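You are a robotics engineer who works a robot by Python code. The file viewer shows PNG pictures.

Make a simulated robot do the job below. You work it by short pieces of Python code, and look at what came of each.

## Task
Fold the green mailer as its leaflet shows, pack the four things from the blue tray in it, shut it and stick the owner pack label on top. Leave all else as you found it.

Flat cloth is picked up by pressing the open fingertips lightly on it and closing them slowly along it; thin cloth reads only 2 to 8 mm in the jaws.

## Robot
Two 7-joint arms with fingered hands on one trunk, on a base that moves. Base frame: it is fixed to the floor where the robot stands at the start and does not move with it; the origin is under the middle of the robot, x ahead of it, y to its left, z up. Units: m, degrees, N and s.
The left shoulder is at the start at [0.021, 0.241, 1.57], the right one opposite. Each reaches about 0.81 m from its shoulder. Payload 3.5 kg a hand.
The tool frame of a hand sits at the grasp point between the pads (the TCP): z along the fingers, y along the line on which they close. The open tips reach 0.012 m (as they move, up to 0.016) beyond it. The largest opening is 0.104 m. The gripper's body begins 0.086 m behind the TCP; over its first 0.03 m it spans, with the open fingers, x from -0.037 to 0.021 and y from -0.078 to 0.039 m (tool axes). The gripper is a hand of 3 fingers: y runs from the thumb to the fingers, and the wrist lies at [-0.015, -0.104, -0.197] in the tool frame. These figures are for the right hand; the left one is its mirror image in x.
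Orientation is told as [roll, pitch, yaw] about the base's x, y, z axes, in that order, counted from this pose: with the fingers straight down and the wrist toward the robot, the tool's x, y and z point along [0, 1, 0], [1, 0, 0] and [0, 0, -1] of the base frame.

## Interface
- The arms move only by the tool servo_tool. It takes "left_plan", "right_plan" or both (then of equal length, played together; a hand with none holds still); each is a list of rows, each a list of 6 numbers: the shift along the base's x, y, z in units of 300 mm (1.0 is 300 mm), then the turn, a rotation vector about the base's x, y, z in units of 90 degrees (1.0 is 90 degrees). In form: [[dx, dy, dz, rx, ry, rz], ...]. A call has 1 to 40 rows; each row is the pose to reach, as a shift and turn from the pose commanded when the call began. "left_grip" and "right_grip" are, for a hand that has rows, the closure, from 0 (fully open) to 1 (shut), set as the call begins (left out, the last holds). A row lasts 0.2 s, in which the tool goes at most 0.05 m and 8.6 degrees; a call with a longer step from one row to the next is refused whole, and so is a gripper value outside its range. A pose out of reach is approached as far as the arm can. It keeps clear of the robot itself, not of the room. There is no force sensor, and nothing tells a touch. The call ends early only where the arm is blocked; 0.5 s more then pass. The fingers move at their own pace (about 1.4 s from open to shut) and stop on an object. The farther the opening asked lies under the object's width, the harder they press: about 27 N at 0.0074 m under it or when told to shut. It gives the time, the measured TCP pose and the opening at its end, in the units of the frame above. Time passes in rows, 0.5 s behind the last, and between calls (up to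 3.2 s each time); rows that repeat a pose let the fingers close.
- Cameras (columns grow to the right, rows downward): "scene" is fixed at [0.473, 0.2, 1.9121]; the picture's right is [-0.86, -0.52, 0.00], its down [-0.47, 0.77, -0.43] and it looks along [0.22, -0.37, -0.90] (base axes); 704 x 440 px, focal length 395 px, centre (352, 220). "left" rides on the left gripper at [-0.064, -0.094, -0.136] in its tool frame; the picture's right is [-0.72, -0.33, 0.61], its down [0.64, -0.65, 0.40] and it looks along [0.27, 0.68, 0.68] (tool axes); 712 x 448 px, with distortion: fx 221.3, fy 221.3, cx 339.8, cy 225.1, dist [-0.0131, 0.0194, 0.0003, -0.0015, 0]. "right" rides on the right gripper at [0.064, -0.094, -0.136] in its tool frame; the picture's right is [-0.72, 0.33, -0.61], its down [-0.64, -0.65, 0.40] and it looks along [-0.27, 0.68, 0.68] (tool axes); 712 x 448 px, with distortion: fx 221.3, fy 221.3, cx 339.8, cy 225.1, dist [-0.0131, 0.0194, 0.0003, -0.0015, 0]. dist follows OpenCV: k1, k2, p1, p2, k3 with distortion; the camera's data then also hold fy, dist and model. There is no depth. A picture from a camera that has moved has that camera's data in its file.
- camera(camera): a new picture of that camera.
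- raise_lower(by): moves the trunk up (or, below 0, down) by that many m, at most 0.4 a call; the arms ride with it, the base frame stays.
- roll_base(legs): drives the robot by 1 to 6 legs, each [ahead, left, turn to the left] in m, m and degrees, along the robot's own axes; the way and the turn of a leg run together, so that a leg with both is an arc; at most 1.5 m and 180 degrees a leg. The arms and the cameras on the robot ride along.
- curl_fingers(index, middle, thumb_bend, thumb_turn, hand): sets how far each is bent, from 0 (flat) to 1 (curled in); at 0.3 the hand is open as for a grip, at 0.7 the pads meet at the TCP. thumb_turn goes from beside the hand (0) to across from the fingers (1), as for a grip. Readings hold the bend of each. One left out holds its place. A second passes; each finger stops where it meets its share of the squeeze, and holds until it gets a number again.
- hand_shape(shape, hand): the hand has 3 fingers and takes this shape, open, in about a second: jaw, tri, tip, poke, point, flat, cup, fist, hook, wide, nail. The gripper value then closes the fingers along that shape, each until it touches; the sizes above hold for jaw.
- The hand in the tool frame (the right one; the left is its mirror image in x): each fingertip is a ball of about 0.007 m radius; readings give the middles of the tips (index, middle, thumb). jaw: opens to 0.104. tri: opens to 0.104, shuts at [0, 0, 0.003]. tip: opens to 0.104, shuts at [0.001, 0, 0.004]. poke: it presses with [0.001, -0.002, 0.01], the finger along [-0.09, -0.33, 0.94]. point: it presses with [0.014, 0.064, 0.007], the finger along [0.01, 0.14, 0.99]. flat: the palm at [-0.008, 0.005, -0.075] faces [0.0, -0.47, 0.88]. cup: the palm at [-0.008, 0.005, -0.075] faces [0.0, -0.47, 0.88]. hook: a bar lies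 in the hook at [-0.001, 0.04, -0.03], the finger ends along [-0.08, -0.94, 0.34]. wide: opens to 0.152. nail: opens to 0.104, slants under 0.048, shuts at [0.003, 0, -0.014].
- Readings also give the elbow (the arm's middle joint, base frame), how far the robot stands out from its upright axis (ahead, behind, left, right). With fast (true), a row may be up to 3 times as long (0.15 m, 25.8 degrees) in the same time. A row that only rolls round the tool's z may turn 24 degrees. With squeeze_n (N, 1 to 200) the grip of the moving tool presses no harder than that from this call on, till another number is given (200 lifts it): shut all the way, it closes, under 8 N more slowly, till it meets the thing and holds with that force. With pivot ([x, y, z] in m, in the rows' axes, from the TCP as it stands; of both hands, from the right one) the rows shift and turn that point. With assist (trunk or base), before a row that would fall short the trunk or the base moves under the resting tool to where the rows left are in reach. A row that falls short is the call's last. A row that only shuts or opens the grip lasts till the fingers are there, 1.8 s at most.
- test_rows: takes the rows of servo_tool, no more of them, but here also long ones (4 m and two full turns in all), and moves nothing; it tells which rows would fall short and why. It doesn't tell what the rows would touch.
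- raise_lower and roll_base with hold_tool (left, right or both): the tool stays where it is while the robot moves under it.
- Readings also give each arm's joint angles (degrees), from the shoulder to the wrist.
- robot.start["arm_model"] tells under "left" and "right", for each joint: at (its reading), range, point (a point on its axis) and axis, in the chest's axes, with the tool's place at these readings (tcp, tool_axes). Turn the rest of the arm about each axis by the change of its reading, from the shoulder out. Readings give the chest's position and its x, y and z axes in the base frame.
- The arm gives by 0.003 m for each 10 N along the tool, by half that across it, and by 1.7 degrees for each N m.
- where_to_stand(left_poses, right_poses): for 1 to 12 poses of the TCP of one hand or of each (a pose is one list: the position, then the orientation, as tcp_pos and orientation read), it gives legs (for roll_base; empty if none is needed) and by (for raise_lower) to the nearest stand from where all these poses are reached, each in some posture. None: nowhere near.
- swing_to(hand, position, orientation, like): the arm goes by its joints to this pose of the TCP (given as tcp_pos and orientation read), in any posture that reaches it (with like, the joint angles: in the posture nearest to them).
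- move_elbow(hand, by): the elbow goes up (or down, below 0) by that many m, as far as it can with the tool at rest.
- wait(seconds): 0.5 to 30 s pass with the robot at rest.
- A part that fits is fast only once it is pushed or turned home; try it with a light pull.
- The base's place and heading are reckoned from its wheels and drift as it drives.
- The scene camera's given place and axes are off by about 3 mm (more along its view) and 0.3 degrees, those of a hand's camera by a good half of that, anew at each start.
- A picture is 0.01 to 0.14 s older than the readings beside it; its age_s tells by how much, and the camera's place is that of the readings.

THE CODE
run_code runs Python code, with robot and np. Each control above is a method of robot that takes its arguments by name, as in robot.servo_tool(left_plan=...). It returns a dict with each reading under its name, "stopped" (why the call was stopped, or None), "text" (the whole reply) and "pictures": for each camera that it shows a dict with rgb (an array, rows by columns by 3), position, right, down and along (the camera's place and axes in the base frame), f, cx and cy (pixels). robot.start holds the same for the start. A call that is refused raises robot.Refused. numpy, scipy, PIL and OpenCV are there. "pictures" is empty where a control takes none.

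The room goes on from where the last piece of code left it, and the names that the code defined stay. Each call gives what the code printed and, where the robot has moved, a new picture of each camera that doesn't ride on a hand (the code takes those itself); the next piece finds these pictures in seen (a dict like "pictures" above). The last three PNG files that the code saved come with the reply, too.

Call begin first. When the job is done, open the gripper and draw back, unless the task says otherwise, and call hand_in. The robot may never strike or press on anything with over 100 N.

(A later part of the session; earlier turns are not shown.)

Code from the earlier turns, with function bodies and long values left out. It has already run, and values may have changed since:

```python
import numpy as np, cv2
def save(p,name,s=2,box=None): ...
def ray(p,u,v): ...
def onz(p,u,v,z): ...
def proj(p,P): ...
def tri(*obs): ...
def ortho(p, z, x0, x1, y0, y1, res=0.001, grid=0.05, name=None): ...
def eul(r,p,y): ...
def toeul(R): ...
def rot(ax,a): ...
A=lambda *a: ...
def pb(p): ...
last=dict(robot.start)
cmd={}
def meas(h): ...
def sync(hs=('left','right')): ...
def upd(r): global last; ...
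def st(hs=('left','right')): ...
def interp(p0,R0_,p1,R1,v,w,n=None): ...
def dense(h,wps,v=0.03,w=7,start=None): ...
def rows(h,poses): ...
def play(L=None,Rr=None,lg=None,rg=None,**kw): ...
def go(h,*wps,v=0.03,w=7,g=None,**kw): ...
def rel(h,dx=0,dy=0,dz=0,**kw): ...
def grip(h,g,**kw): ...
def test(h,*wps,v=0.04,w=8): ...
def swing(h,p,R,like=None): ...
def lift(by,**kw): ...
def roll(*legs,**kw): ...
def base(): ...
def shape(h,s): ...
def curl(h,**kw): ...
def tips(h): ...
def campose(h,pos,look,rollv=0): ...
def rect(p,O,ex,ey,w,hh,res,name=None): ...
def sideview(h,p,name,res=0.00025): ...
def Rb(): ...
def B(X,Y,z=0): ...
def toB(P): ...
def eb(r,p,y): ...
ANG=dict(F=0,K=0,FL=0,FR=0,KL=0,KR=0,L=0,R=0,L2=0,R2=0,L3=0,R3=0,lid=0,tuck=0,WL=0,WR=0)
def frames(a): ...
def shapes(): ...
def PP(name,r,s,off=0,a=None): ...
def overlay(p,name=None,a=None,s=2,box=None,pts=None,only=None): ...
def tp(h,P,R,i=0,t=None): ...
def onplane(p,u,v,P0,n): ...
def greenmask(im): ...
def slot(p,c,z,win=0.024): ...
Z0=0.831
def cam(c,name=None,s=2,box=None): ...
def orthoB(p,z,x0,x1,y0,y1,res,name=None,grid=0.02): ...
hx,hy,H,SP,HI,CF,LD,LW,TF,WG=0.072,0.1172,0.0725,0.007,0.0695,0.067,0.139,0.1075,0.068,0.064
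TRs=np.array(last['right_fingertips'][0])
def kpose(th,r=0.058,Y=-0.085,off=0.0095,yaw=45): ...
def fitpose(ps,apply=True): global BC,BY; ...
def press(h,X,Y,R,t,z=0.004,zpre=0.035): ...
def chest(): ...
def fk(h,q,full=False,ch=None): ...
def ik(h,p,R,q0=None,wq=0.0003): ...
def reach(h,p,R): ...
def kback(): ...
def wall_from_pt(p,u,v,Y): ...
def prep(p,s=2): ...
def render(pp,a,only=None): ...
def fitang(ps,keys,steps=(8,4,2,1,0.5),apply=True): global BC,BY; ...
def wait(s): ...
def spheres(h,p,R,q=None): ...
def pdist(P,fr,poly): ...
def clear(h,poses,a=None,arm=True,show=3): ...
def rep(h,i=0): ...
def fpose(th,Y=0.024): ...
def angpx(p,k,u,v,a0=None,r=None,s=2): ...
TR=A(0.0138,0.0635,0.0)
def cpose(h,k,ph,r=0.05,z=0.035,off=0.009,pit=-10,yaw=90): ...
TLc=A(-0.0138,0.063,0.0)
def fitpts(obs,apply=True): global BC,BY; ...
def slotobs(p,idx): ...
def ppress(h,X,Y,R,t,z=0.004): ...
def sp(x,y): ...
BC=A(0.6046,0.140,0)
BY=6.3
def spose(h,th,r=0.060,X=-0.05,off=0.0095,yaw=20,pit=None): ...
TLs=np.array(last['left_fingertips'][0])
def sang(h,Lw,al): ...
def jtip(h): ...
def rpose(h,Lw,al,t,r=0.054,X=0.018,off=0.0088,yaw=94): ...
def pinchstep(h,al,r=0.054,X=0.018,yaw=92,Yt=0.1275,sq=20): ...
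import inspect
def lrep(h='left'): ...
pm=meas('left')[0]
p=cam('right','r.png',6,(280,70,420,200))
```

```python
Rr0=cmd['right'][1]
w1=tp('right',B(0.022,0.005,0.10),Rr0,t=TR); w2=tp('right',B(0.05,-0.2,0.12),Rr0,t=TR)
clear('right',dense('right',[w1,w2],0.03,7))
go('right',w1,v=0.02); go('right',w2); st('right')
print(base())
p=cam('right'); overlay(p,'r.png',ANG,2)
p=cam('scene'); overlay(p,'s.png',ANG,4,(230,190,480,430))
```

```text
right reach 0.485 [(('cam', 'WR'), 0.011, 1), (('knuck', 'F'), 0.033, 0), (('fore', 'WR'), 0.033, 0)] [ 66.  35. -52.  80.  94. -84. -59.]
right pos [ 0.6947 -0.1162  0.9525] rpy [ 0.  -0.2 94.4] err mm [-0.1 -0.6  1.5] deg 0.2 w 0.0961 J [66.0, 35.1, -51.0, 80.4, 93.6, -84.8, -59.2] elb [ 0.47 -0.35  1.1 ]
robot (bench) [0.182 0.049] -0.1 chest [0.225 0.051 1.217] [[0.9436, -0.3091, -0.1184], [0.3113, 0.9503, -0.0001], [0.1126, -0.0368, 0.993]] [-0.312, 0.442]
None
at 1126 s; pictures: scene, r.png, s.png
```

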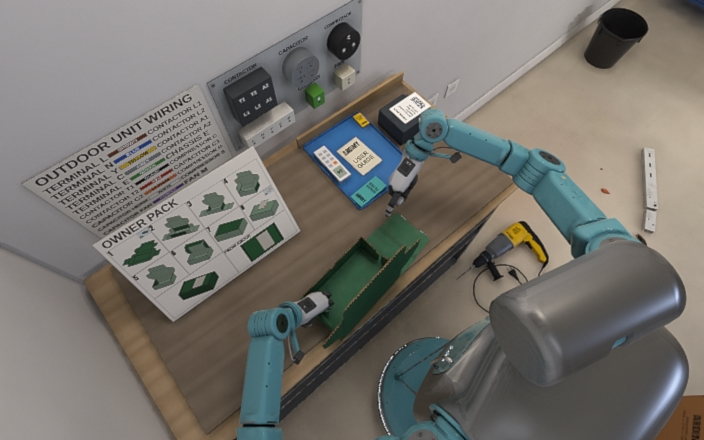

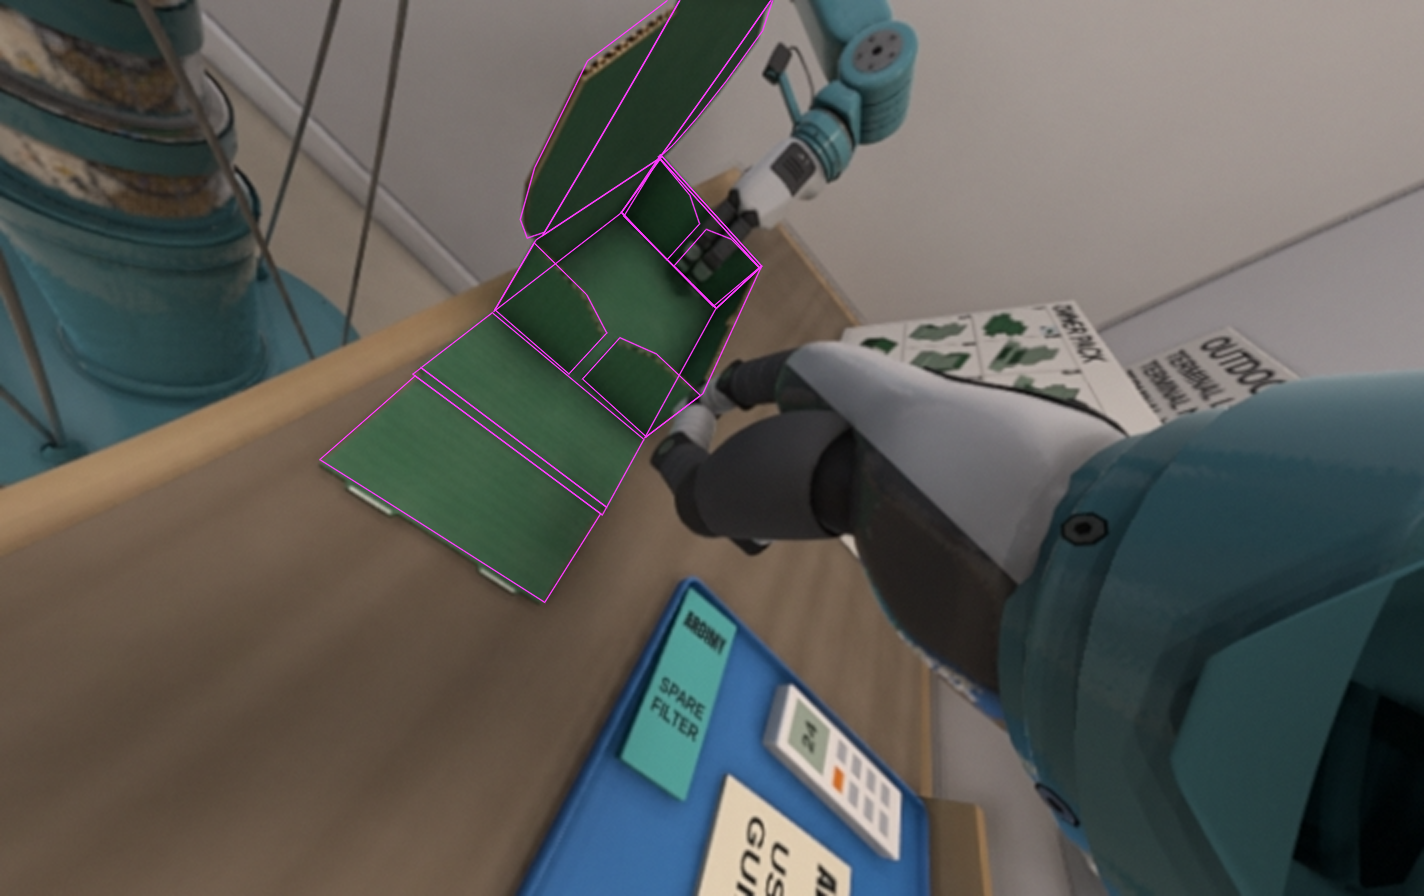

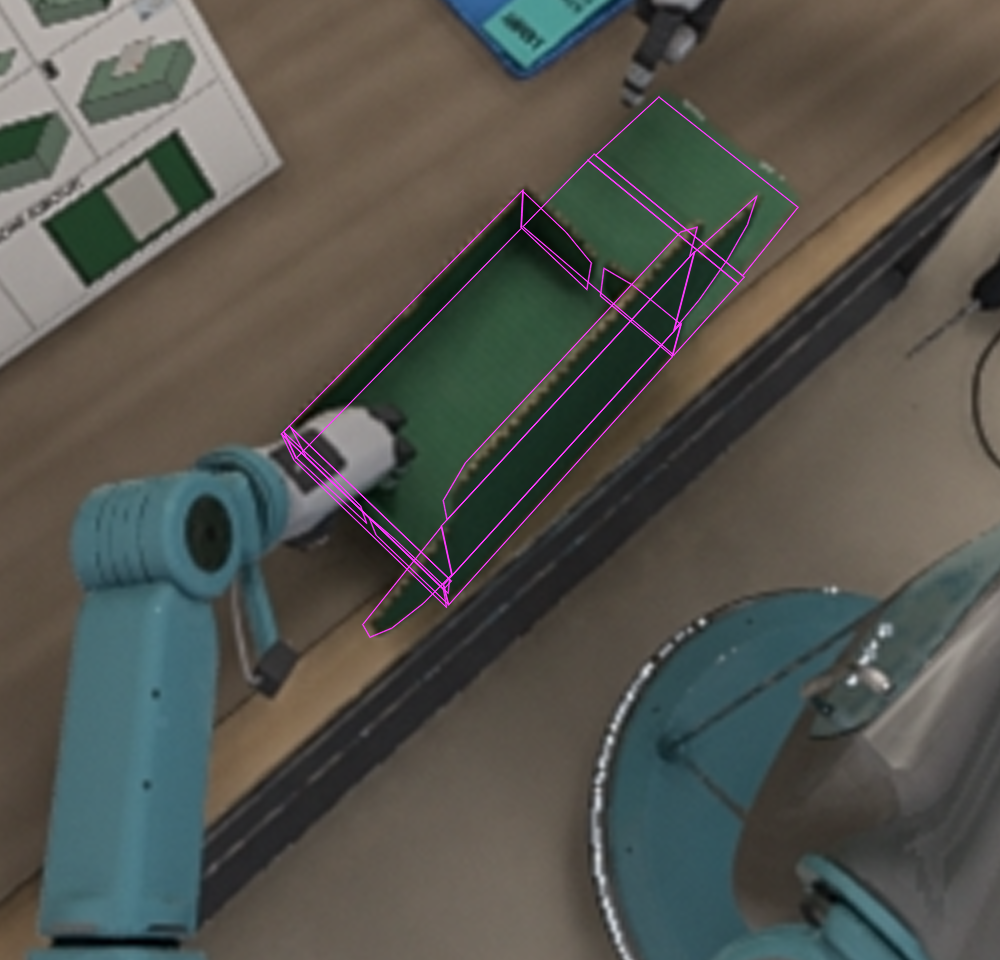

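```python
ptray1=cam('right')
Rl=eb(0,0,-92)
go('left',(B(0.012,0.114,0.042),Rl),v=0.01,g=0.6)
grip('left',1.0,squeeze_n=15); wait(1.5); lrep()
def carry(h,BCn,BYn,n=None,v=0.008):
    global BC,BY
    p0,R0=cmd[h]; c0=A(BC[0],BC[1],0); c1=A(BCn[0],BCn[1],0); d=BYn-BY
    n=n or int(max(np.linalg.norm(c1-c0)/v,abs(d)/1.5,2))+1
    ps=[]
    for s in np.linspace(0,1,n+1)[1:]:
        M=rot('z',d*s); ps.append((c0+(c1-c0)*s+M@(p0-c0),M@R0))
    return ps
ps=carry('left',(0.608,0.11),-8); print(len(ps))
test('left',ps[-1]); print(reach('left',*ps[-1]), ik('left',*ps[-1],None))
```

```text
[[0.0073, 0.1058, 0.038], [0.0231, 0.1053, 0.0389], [0.0142, 0.1256, 0.0383]] [ 1.6 -0.6 -0.3] 0.0051
10
0.448 (array([ 58.80368198,  44.22071514, -61.67573348,  91.02783742,
        96.81057404, -72.46399947, -64.78934276]), np.float64(8.882137544551342e-05))
at 1131 s; pictures: scene
```

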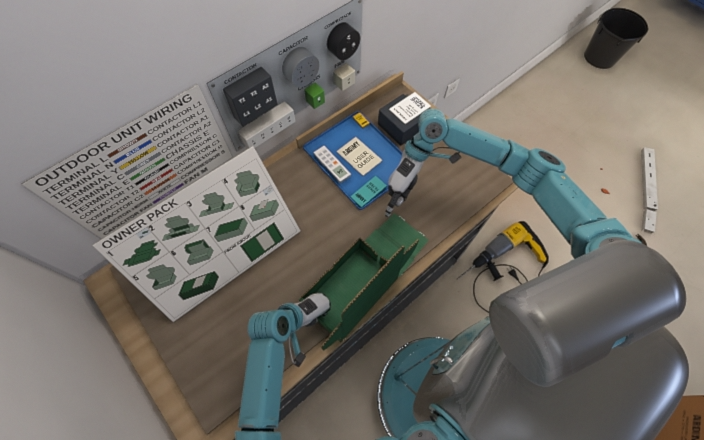

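```python
play(L=ps); BC=A(0.608,0.11,0); BY=-8; lrep()
p=cam('right'); overlay(p,'r.png',ANG,2); pr=p
p=cam('scene'); overlay(p,'s.png',ANG,4,(230,190,480,430))
```

```text
[[0.0079, 0.1057, 0.0366], [0.023, 0.1065, 0.0375], [0.0129, 0.1262, 0.0385]] [ 1.3 -0.  -1. ] 0.005
at 1134 s; pictures: scene, r.png, s.png
```

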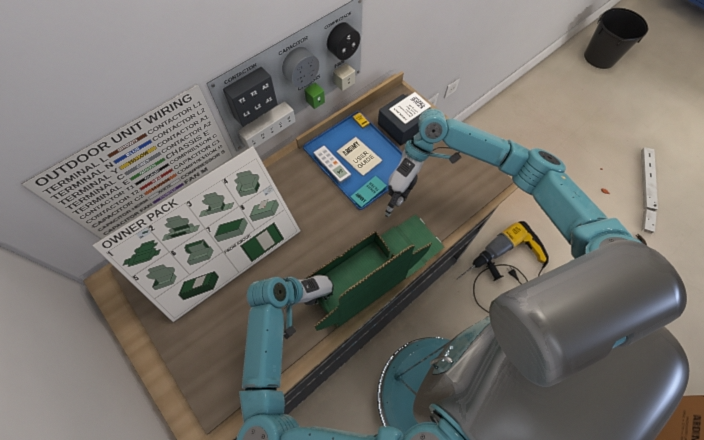

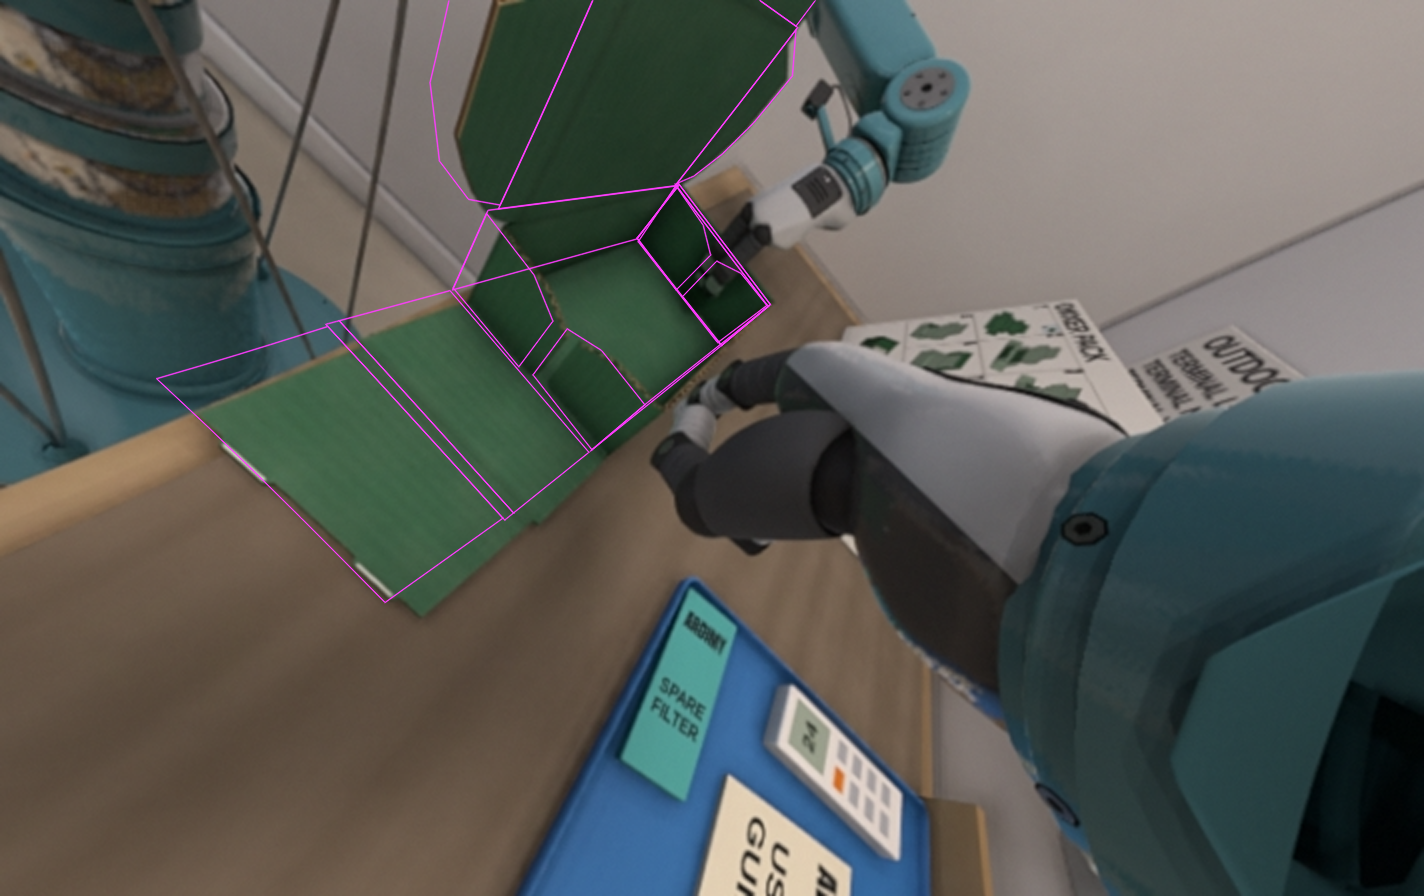

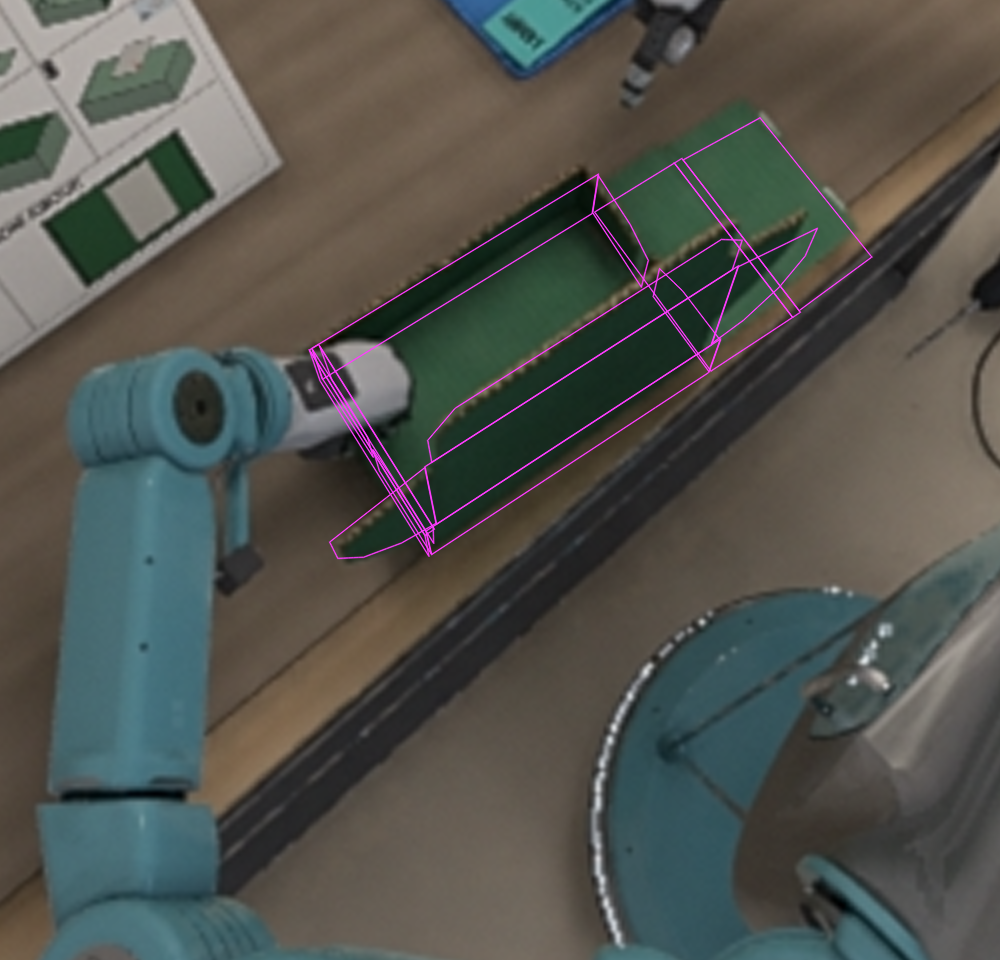

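```python
YE=hy+H+SP+HI
fitpts([(pr,197,412,(-0.067,-YE,0.003)),(pr,421,616,(0.067,-YE,0.003)),(pr,767,308,(0.072,0.118,0.075)),(pr,680,186,(-0.072,0.118,0.075)),(pr,603,455,(0.072,-hy,0.003))])
ps=carry('left',(0.609,0.108),-9); play(L=ps); BC=A(0.609,0.108,0); BY=-9; lrep()
p=cam('right'); overlay(p,'r.png',ANG,2); pr=p
print(B(-0.067,-0.24,0))
```

```text
pose [0.6147 0.1077] -5.94 res [[3.9, 3.9], [0.3, 4.9], [-3.6, -15.0], [1.3, 0.2], [-1.9, 6.0]]
[[0.0034, 0.1074, 0.0378], [0.0203, 0.108, 0.0381], [0.0101, 0.1274, 0.0391]] [ 0.9  0.1 -0.4] 0.0049
[ 0.50528061 -0.11856409  0.831     ]
at 1135 s; pictures: scene, r.png
```

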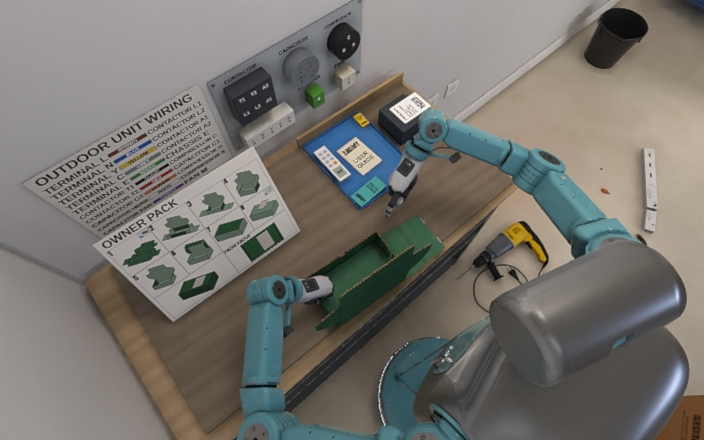

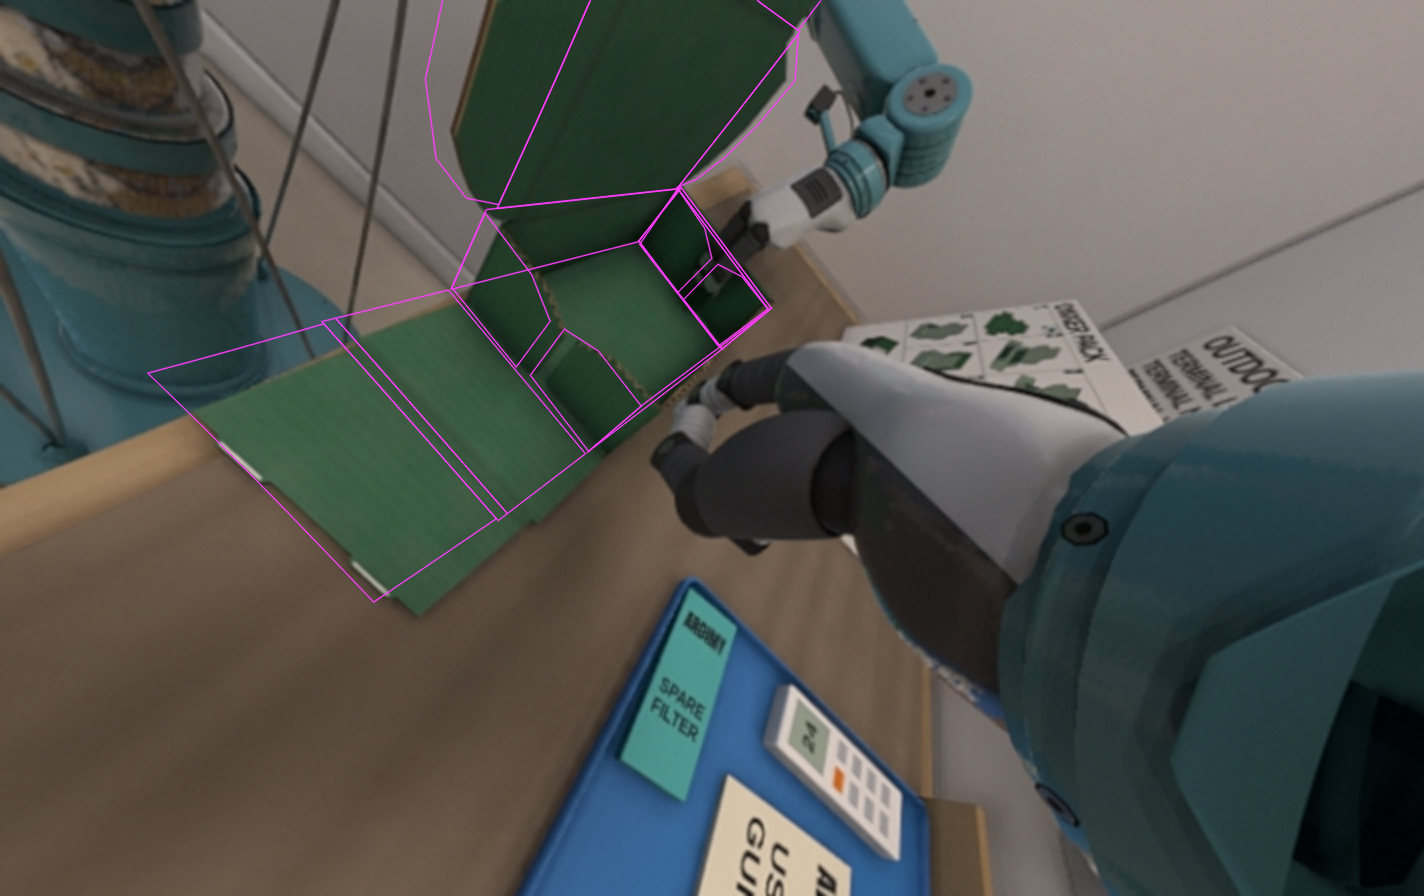

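```python
fitpts([(pr,193,410,(-0.067,-YE,0.003)),(pr,418,615,(0.067,-YE,0.003)),(pr,600,456,(0.072,-hy,0.003)),(pr,466,305,(-0.072,-hy,0.003))])
p0,R0=cmd['left']
go('left',(p0+A(-0.002,0,0),rot('z',-4)@R0),v=0.004,w=1); lrep()
p=cam('right'); overlay(p,'r.png',ANG,2); pr=p
```

```text
pose [0.6153 0.1118] -5.98 res [[2.0, -0.5], [-1.5, 0.4], [-3.6, -0.5], [3.0, 0.5]]
[[0.0012, 0.1049, 0.0379], [0.019, 0.1036, 0.0385], [0.0095, 0.1227, 0.0388]] [ 1.9  1.5 -0.4] 0.0047
at 1136 s; pictures: scene, r.png
```

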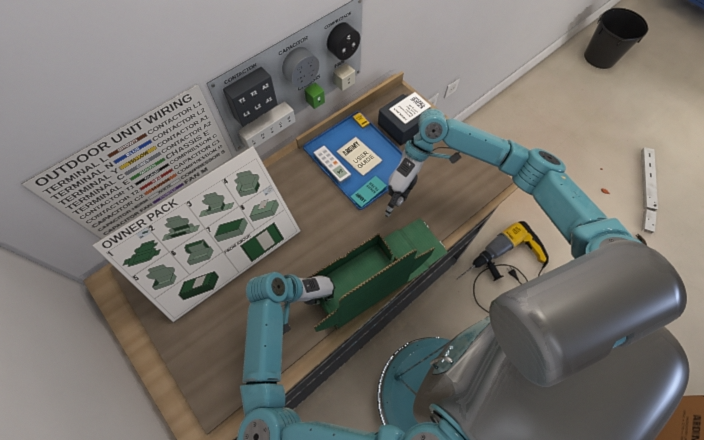

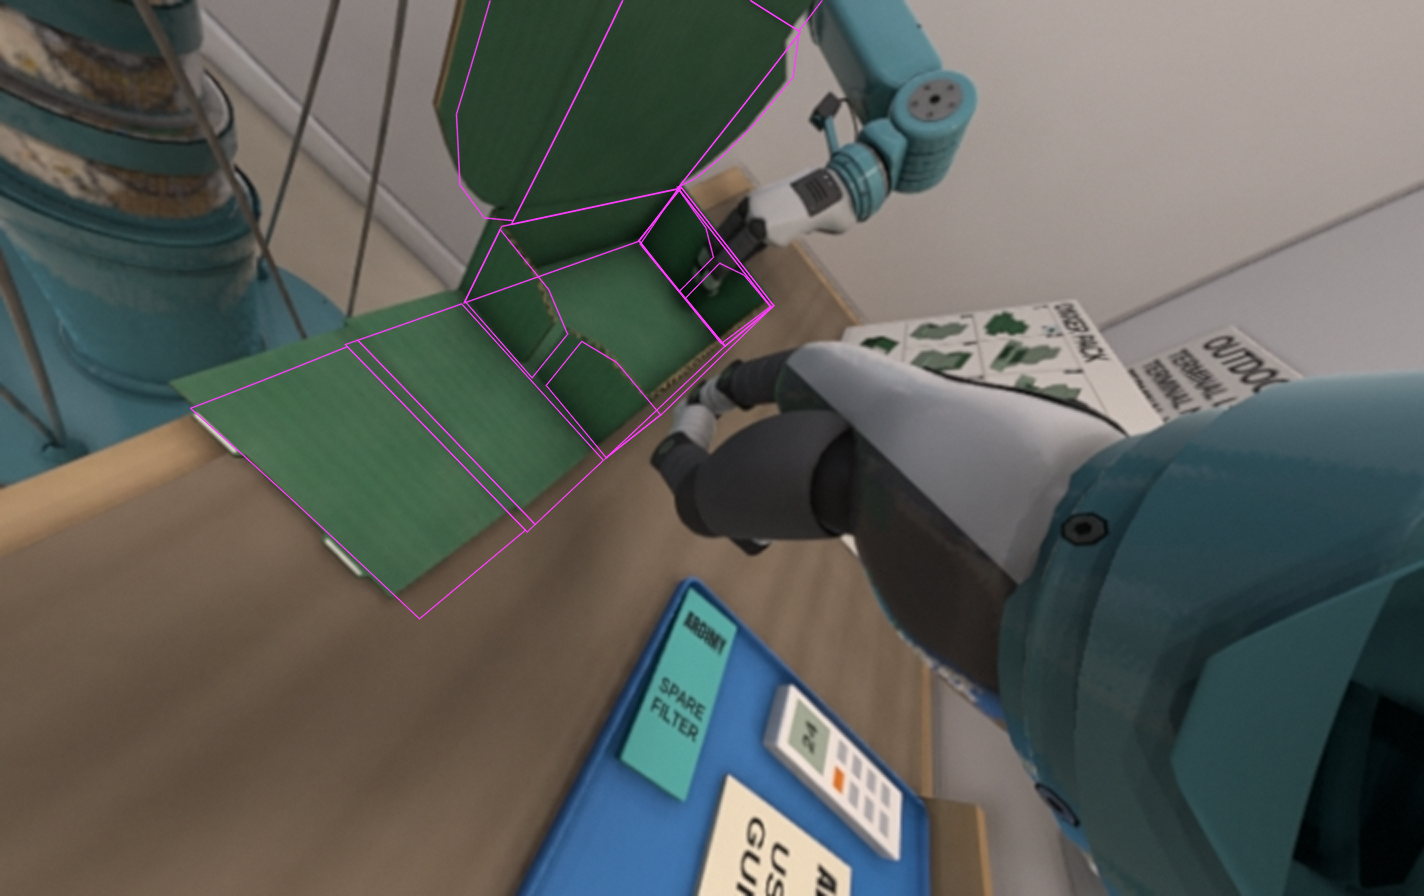

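```python
grip('left',0.55); wait(1)
go('left',(cmd['left'][0]+A(0,0,0.075),cmd['left'][1]),v=0.015); st('left')
p=cam('right'); overlay(p,'r.png',ANG,2); pr=p
p=cam('left'); overlay(p,'l.png',ANG,2); pl=p
p=cam('scene'); overlay(p,'s.png',ANG,4,(230,190,480,430))
```

```text
left pos [0.636  0.2207 0.9487] rpy [ 1.000e-01 -2.000e-01 -1.073e+02] err mm [1.9 0.5 0.7] deg 0.3 w 0.0447 J [66.7, 44.0, -59.5, 93.0, 102.7, -82.9, -64.7] elb [0.46 0.48 1.11]
at 1140 s; pictures: scene, r.png, l.png, s.png
```

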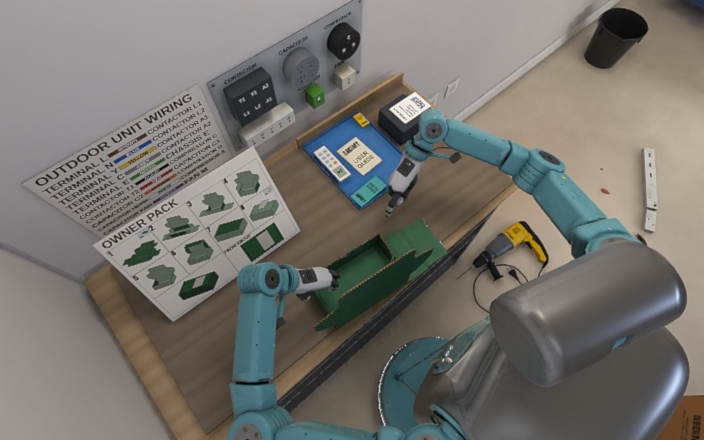

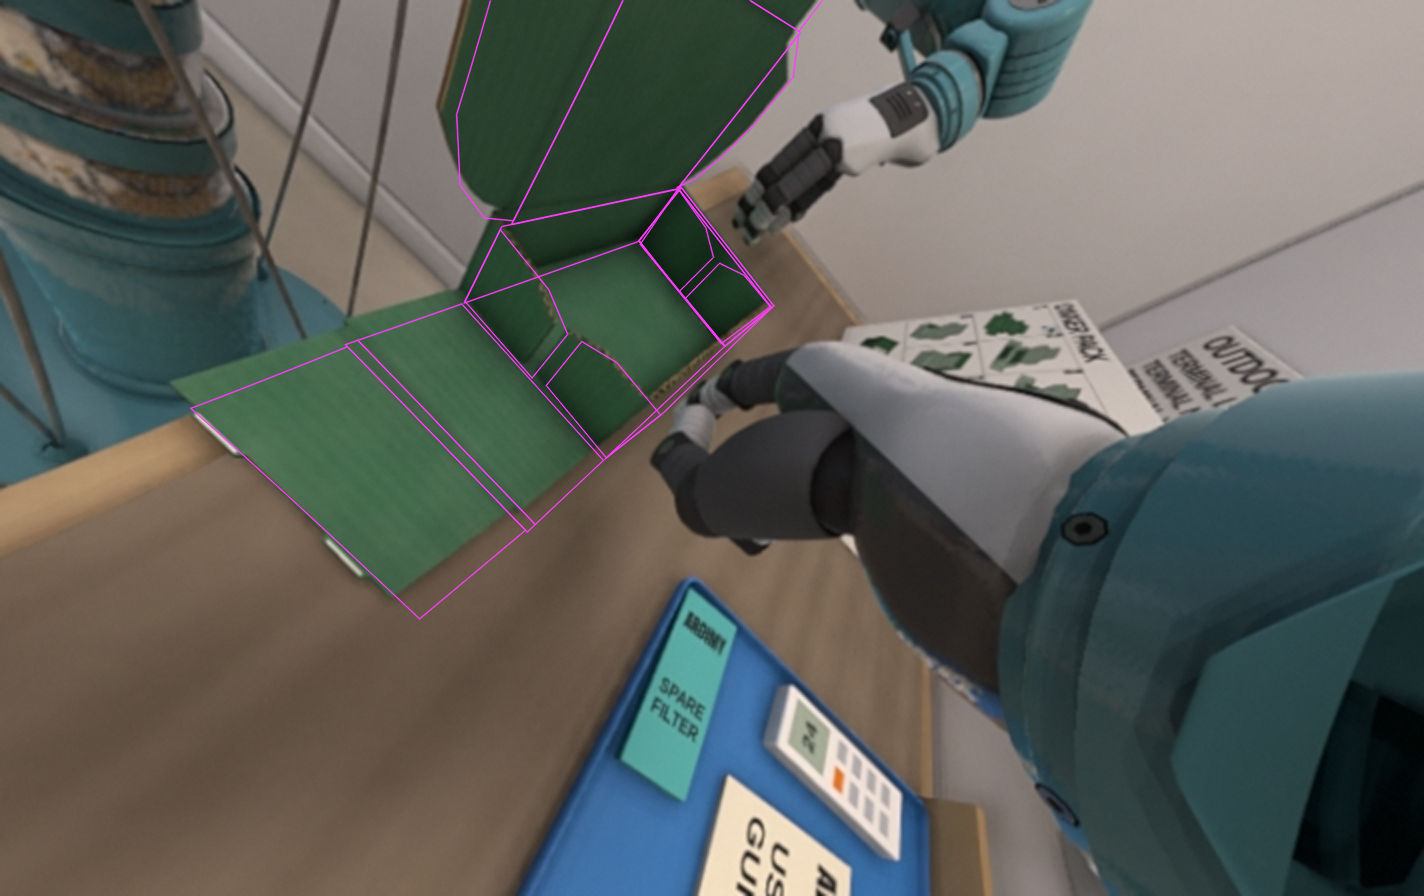

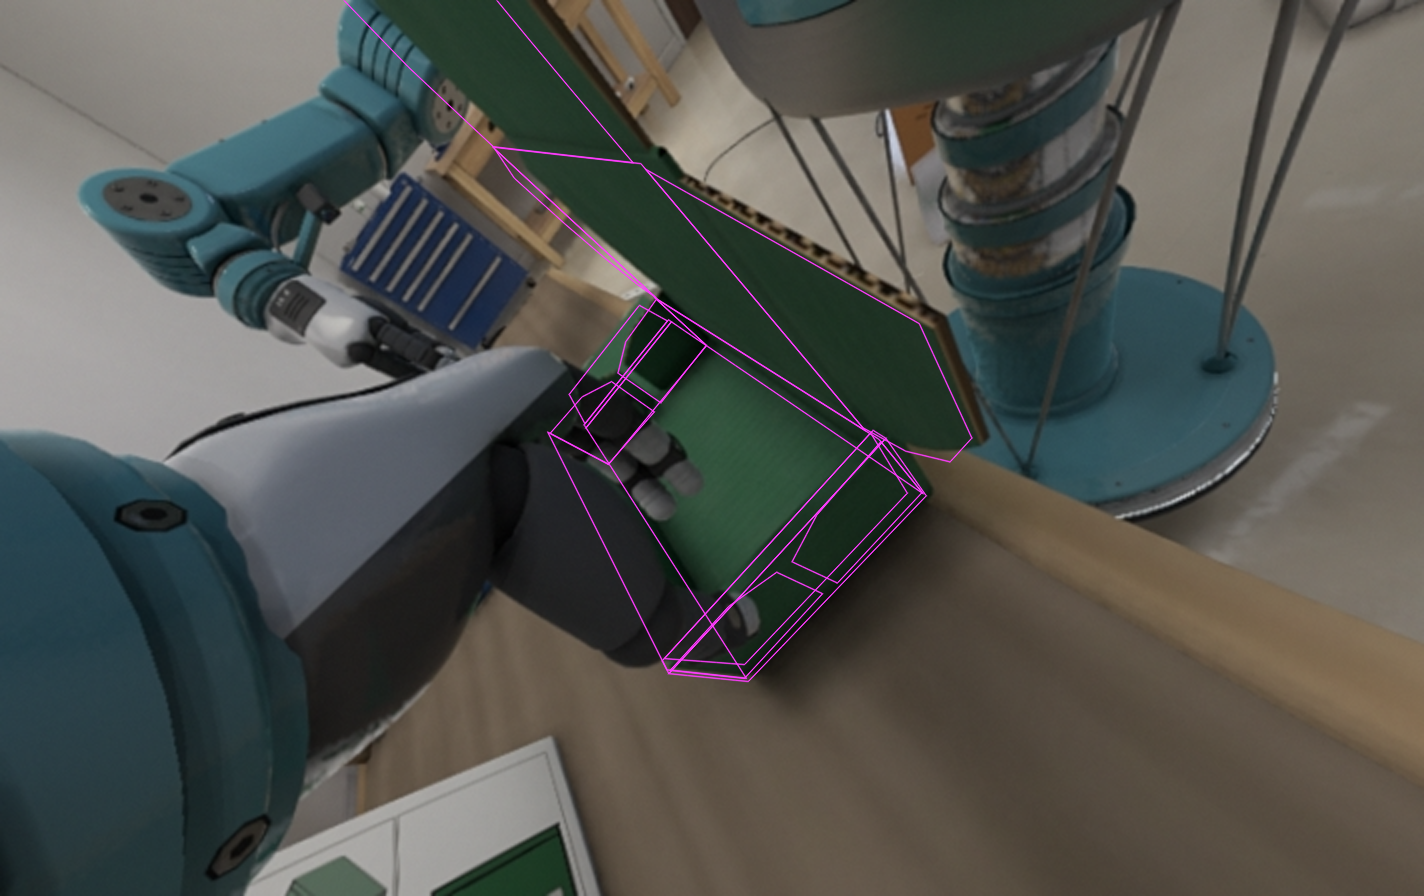

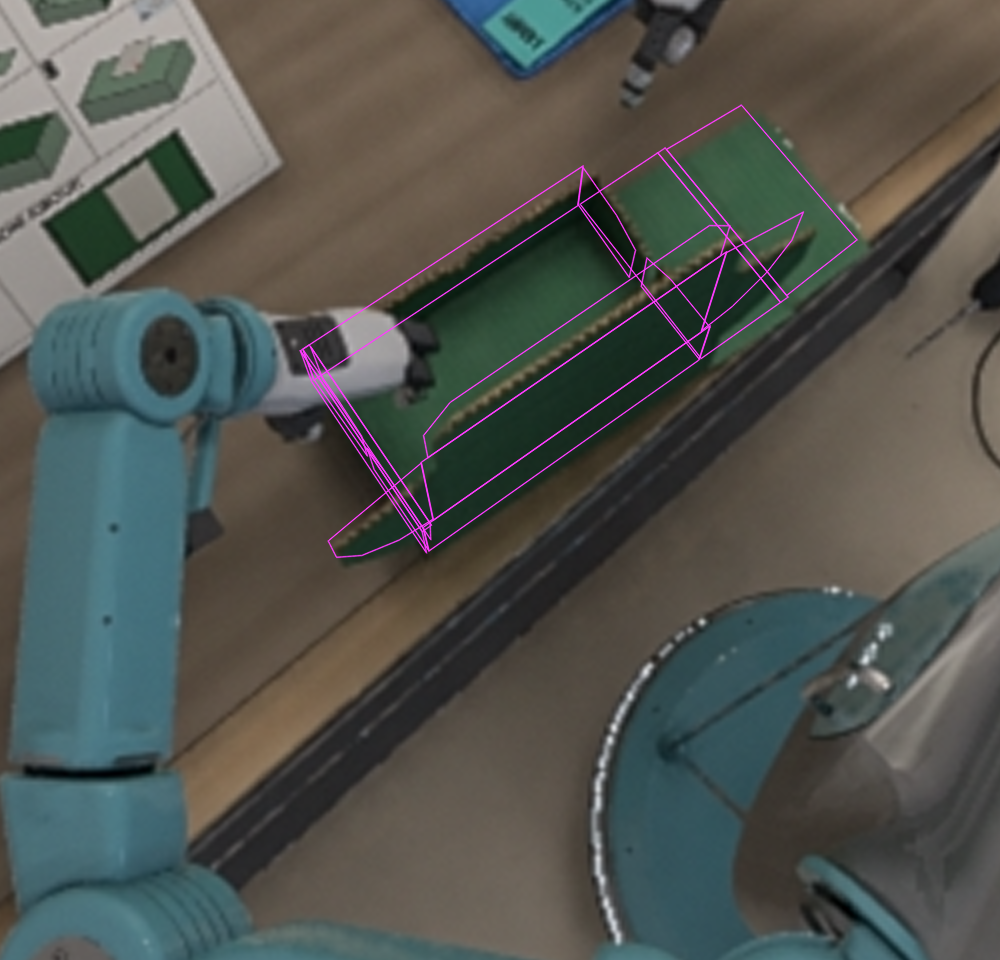

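```python
fitpts([(pr,170,383,(-0.067,-YE,0.003)),(pr,396,598,(0.067,-YE,0.003)),(pr,592,449,(0.072,-hy,0.003)),(pr,458,291,(-0.072,-hy,0.003)),(pl,932,488,(-0.073,0.1185,0.001))])
print(B(-0.067,-0.24,0),B(-0.067,-0.265,0))
shape('left','point')
RLh=eb(0,0,-88)
w1=tp('left',B(0.022,0.0,0.11),RLh,t=TLc)
clear('left',dense('left',[w1],0.03,7))
go('left',w1); st('left')
r=roll([0,0.12,0],hold_tool='both'); base(); st('left'); st('right')
```

```text
pose [0.6083 0.1124] -7.32 res [[1.1, 0.0], [-1.3, 1.0], [-1.4, 0.0], [1.8, 2.2], [-0.2, -3.3]]
[ 0.51126573 -0.11710395  0.831     ] [ 0.50808117 -0.14190029  0.831     ]
left reach 0.438 [(('cam', 'WL'), 0.041, 1), (('cam', 'tuck'), 0.043, 1), (('cam', 'lid'), 0.049, 1)] [ 67.  39. -61.  94.  95. -75. -49.]
left pos [0.6501 0.169  0.9411] rpy [ -0.1   0.  -95.5] err mm [ 0.5 -2.   0.1] deg 0.2 w 0.0 J [67.6, 39.1, -62.7, 94.0, 95.8, -73.8, -49.2] elb [0.47 0.46 1.11]
robot (bench) [0.19  0.171] -0.4 chest [0.226 0.171 1.218] [[0.9436, -0.3093, -0.1183], [0.3115, 0.9502, 0.0002], [0.1123, -0.0371, 0.993]] [-0.312, 0.443]
left pos [0.6515 0.171  0.9404] rpy [ -0.1  -0.2 -95.6] err mm [0. 0. 0.] deg 0.0 w 0.0 J [70.6, 21.6, -66.6, 87.9, 87.2, -71.1, -38.1] elb [0.51 0.5  1.1 ]
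right pos [ 0.6952 -0.1163  0.9526] rpy [-0.1 -0.1 94.4] err mm [0. 0. 0.] deg 0.0 w 0.0961 J [65.5, 45.7, -48.0, 72.8, 100.0, -90.9, -74.6] elb [ 0.45 -0.27  1.11]
at 1146 s; pictures: scene
```

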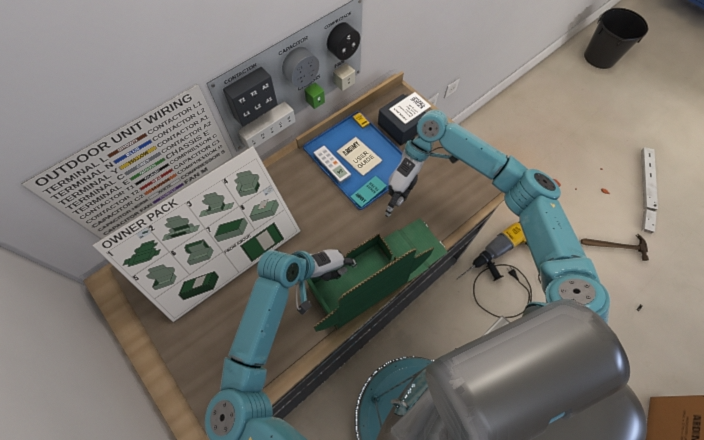

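```python
p=cam('right'); overlay(p,'r.png',ANG,2); pr=p
p=cam('left'); overlay(p,'l.png',ANG,2); pl=p
Rs=eb(0,-50,20)
u1=tp('right',B(-0.10,-0.30,0.10),eb(0,-30,45),t=TRs)
u2=tp('right',B(-0.095,-0.245,0.02),Rs,t=TRs)
u3=tp('right',B(-0.085,-0.245,-0.018),Rs,t=TRs)
for u in (u1,u2,u3): print(u[0].round(3),reach('right',*u),ik('right',*u,None))
ps=dense('right',[u1,u2,u3],0.03,7); clear('right',ps,show=5); print(test('right',u1,u2,u3))
print([ (th,reach('right',*spose('right',th))) for th in (20,50,90)])
print(TRs,TLs)
```

```text
[ 0.422 -0.223  0.871] 0.362 (array([ 120.78638125,  143.51754016, -139.11705063,  114.60559187,
        133.1992466 ,  -48.41632831,  -97.3890559 ]), np.float64(0.00030896073622520856))
[ 0.442 -0.138  0.771] 0.419 (array([ -31.40716327,  -12.41048273,   39.73931749,   99.46586   ,
        118.98271032,  -61.85024584, -118.84077183]), np.float64(0.0002664830067807888))
[ 0.452 -0.14   0.733] 0.455 (array([-15.45142545,  55.72322958, -57.75002741,  88.64610568,
        66.25382533,  68.50539357, -25.09293165]), np.float64(0.00045467965978289183))
  ik fail 12 0.192 [ 122.  147. -147.  115.  139.  -40. -106.]
  ik fail 13 0.406 [ 121.  147. -147.  117.  138.  -38. -104.]
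  ik fail 14 0.62 [ 121.  147. -147.  118.  138.  -35. -101.]
  ik fail 15 0.833 [ 120.  147. -147.  119.  137.  -33.  -99.]
  ik fail 16 0.925 [ 123.  147. -147.  116.  133.  -36.  -95.]
  ik fail 17 1.019 [ 126.  147. -147.  113.  130.  -39.  -93.]
right reach 0.473 [(('knuck', 'R3'), 0.093, 17), (('knuck', 'WR'), 0.104, 4), (('palm2', 'R3'), 0.119, 17), (('knuck', 'R2'), 0.121, 17), (('palm2', 'WR'), 0.123, 3)] [ 126.  147. -147.  113.  130.  -39.  -93.]
every row is in reach
right fingertips at the last pose, as now bent (base frame): [[0.429, -0.26, 0.781], [0.338, -0.276, 0.765], [0.389, -0.252, 0.774]]
[(20, 0.412), (50, 0.363), (90, 0.314)]
[ 0.0103  0.0902 -0.0175] [-0.0132  0.0899 -0.0181]
at 1146 s; pictures: scene, r.png, l.png
```

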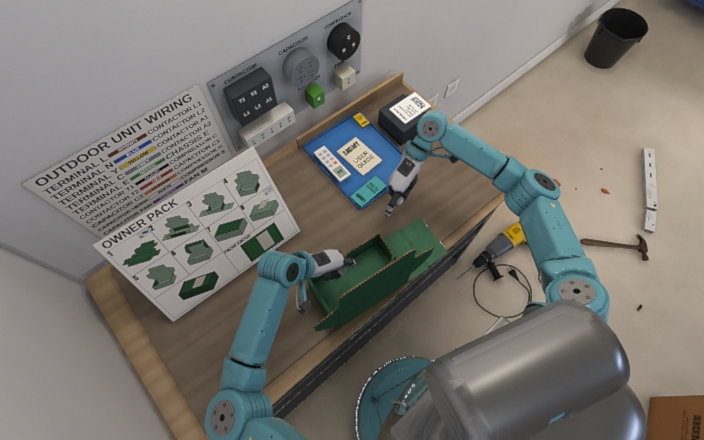

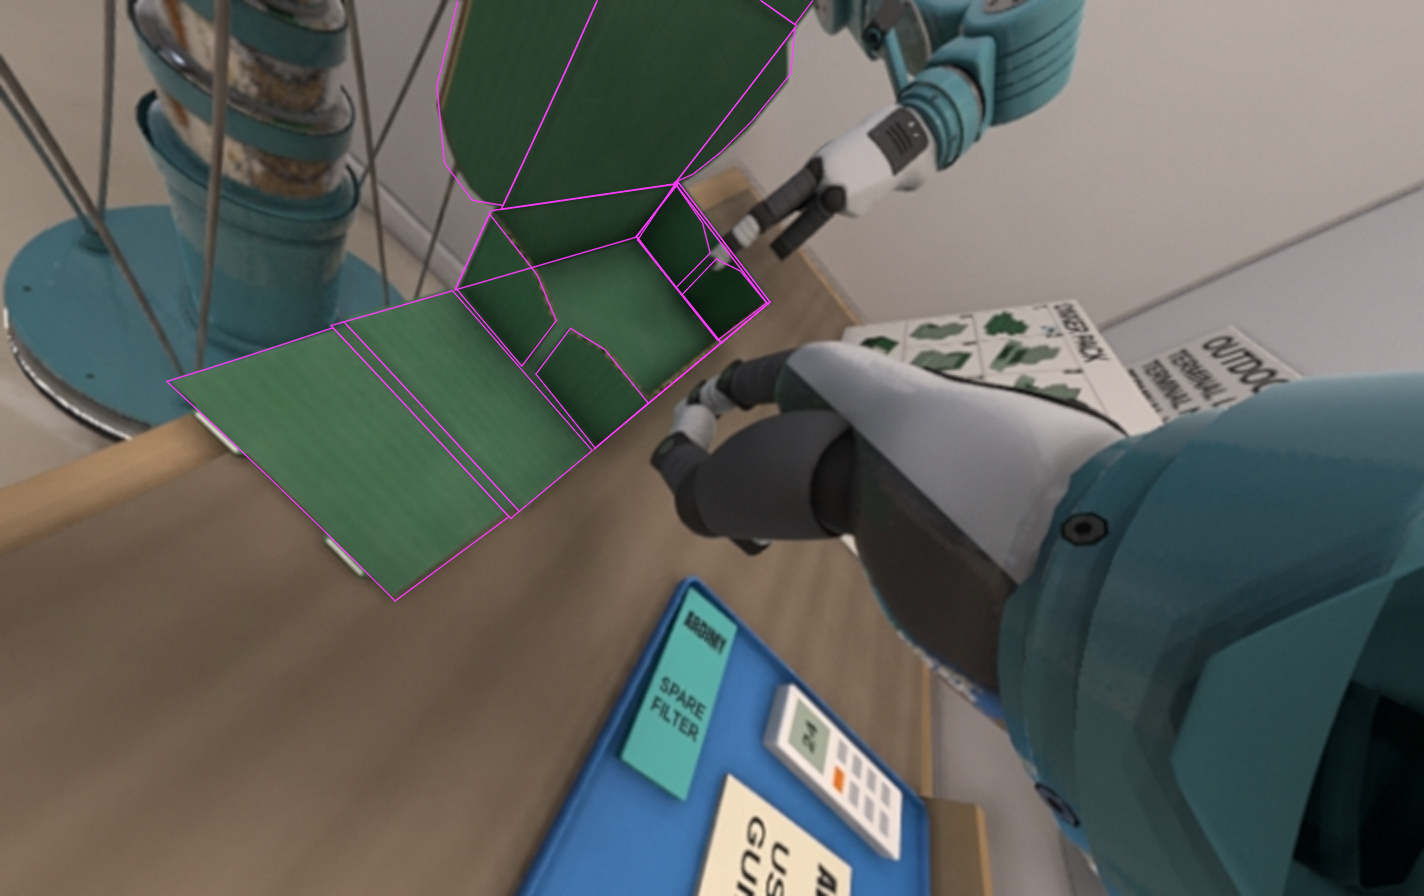

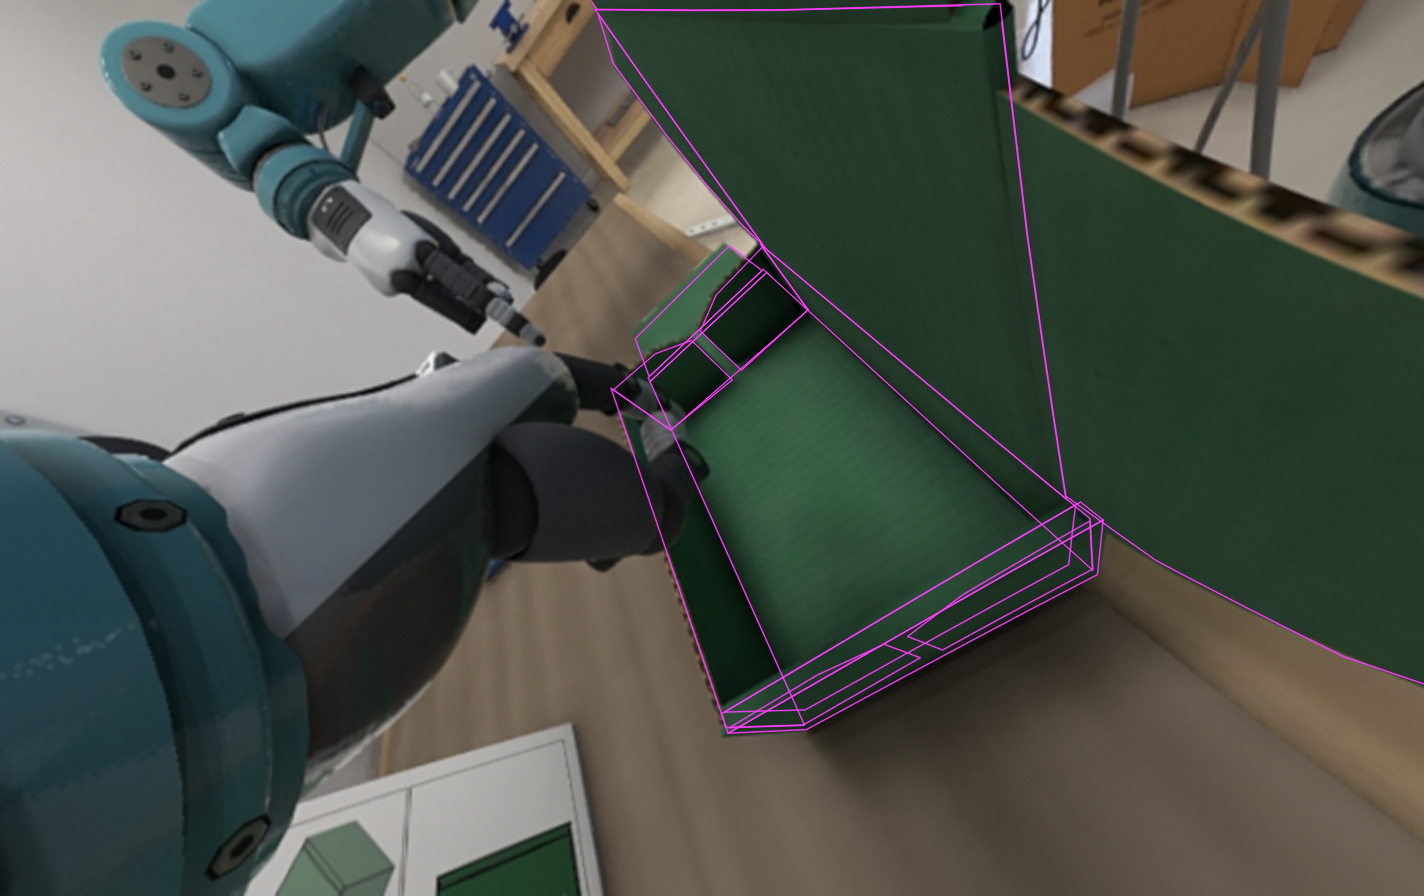

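```python
ppress('left',0.022,0.0,RLh,TLc,z=0.003)
curl('right',index=0.05); print(last['right_fingertips'],last.get('right_bend'))
r=robot.move_elbow(hand='right',by=-0.1); upd(r); sync('right') if 'h' in inspect.signature(sync).parameters else sync(); st('right')
u0=(A(0.56,-0.25,0.96),eb(0,-15,70))
clear('right',dense('right',[u0],0.03,7)); go('right',u0); st('right')
go('right',u1); st('right')
```

```text
left err [ 0.3 -1.   4.1] tip [ 0.0215 -0.0016  0.009 ] [-0.0143, 0.0636, -0.0011] [0.28, 1.0, 0.98, 0.87]
[[0.0113, 0.0905, -0.0181], [-0.0105, -0.0067, -0.0579], [0.0181, 0.0311, -0.0268]] [0.05, 1.0, 0.98, 0.87]
right pos [ 0.6953 -0.114   0.952 ] rpy [-0.1 -0.1 94.4] err mm [0. 0. 0.] deg 0.0 w 0.0463 J [52.7, 26.4, -8.2, 72.8, 68.7, -114.2, -76.9] elb [ 0.46 -0.2   1.05]
right reach 0.483 [(('fore', 'WR'), 0.129, 0), (('knuck', 'WR'), 0.146, 2), (('knuck', 'F'), 0.153, 0)] [  16.   34.   38.   98.   84. -114.  -63.]
right pos [ 0.5585 -0.2512  0.9591] rpy [  0.1 -15.   62.9] err mm [-1.5 -1.2 -0.9] deg 0.3 w 0.0463 J [0.5, 52.0, 29.1, 97.7, 102.1, -92.0, -64.1] elb [ 0.25 -0.32  1.04]
right pos [ 0.422  -0.2228  0.8711] rpy [  0.2 -29.9  37.8] err mm [-0.3  0.2  0.4] deg 0.3 w 0.0463 J [-29.5, 12.0, 55.8, 114.4, 101.7, -83.7, -77.8] elb [ 0.08 -0.15  0.97]
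at 1154 s; pictures: scene
```

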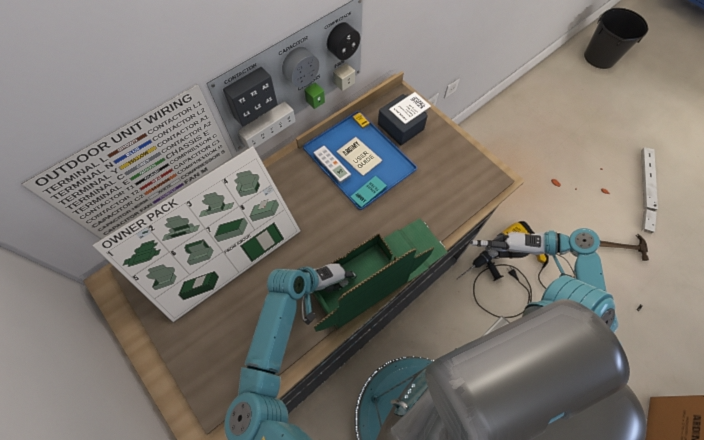

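```python
pscene0=cam('scene')
u2=tp('right',B(-0.10,-0.252,0.02),Rs,t=TRs)
u3=tp('right',B(-0.088,-0.252,-0.014),Rs,t=TRs)
print(B(-0.088,-0.252,-0.014))
go('right',u2); go('right',u3,v=0.012); st('right'); print(tips('right').round(4))
p=cam('right'); overlay(p,'r.png',ANG,2,pts=[A(0.52,v,0.8235) for v in np.arange(-0.3,0.1,0.02)]); pr=p
```

```text
[ 0.48890821 -0.12633116  0.817     ]
right pos [ 0.4485 -0.148   0.7373] rpy [ -0.1 -50.2  12.9] err mm [ 0.8 -1.8  0.6] deg 0.3 w 0.0463 J [-31.9, -1.8, 29.6, 89.1, 133.6, -56.3, -130.7] elb [ 0.07 -0.07  0.96]
[[ 0.4888 -0.1282  0.8194]
 [ 0.4033 -0.169   0.7692]
 [ 0.4438 -0.1304  0.7783]]
at 1157 s; pictures: scene, r.png
```

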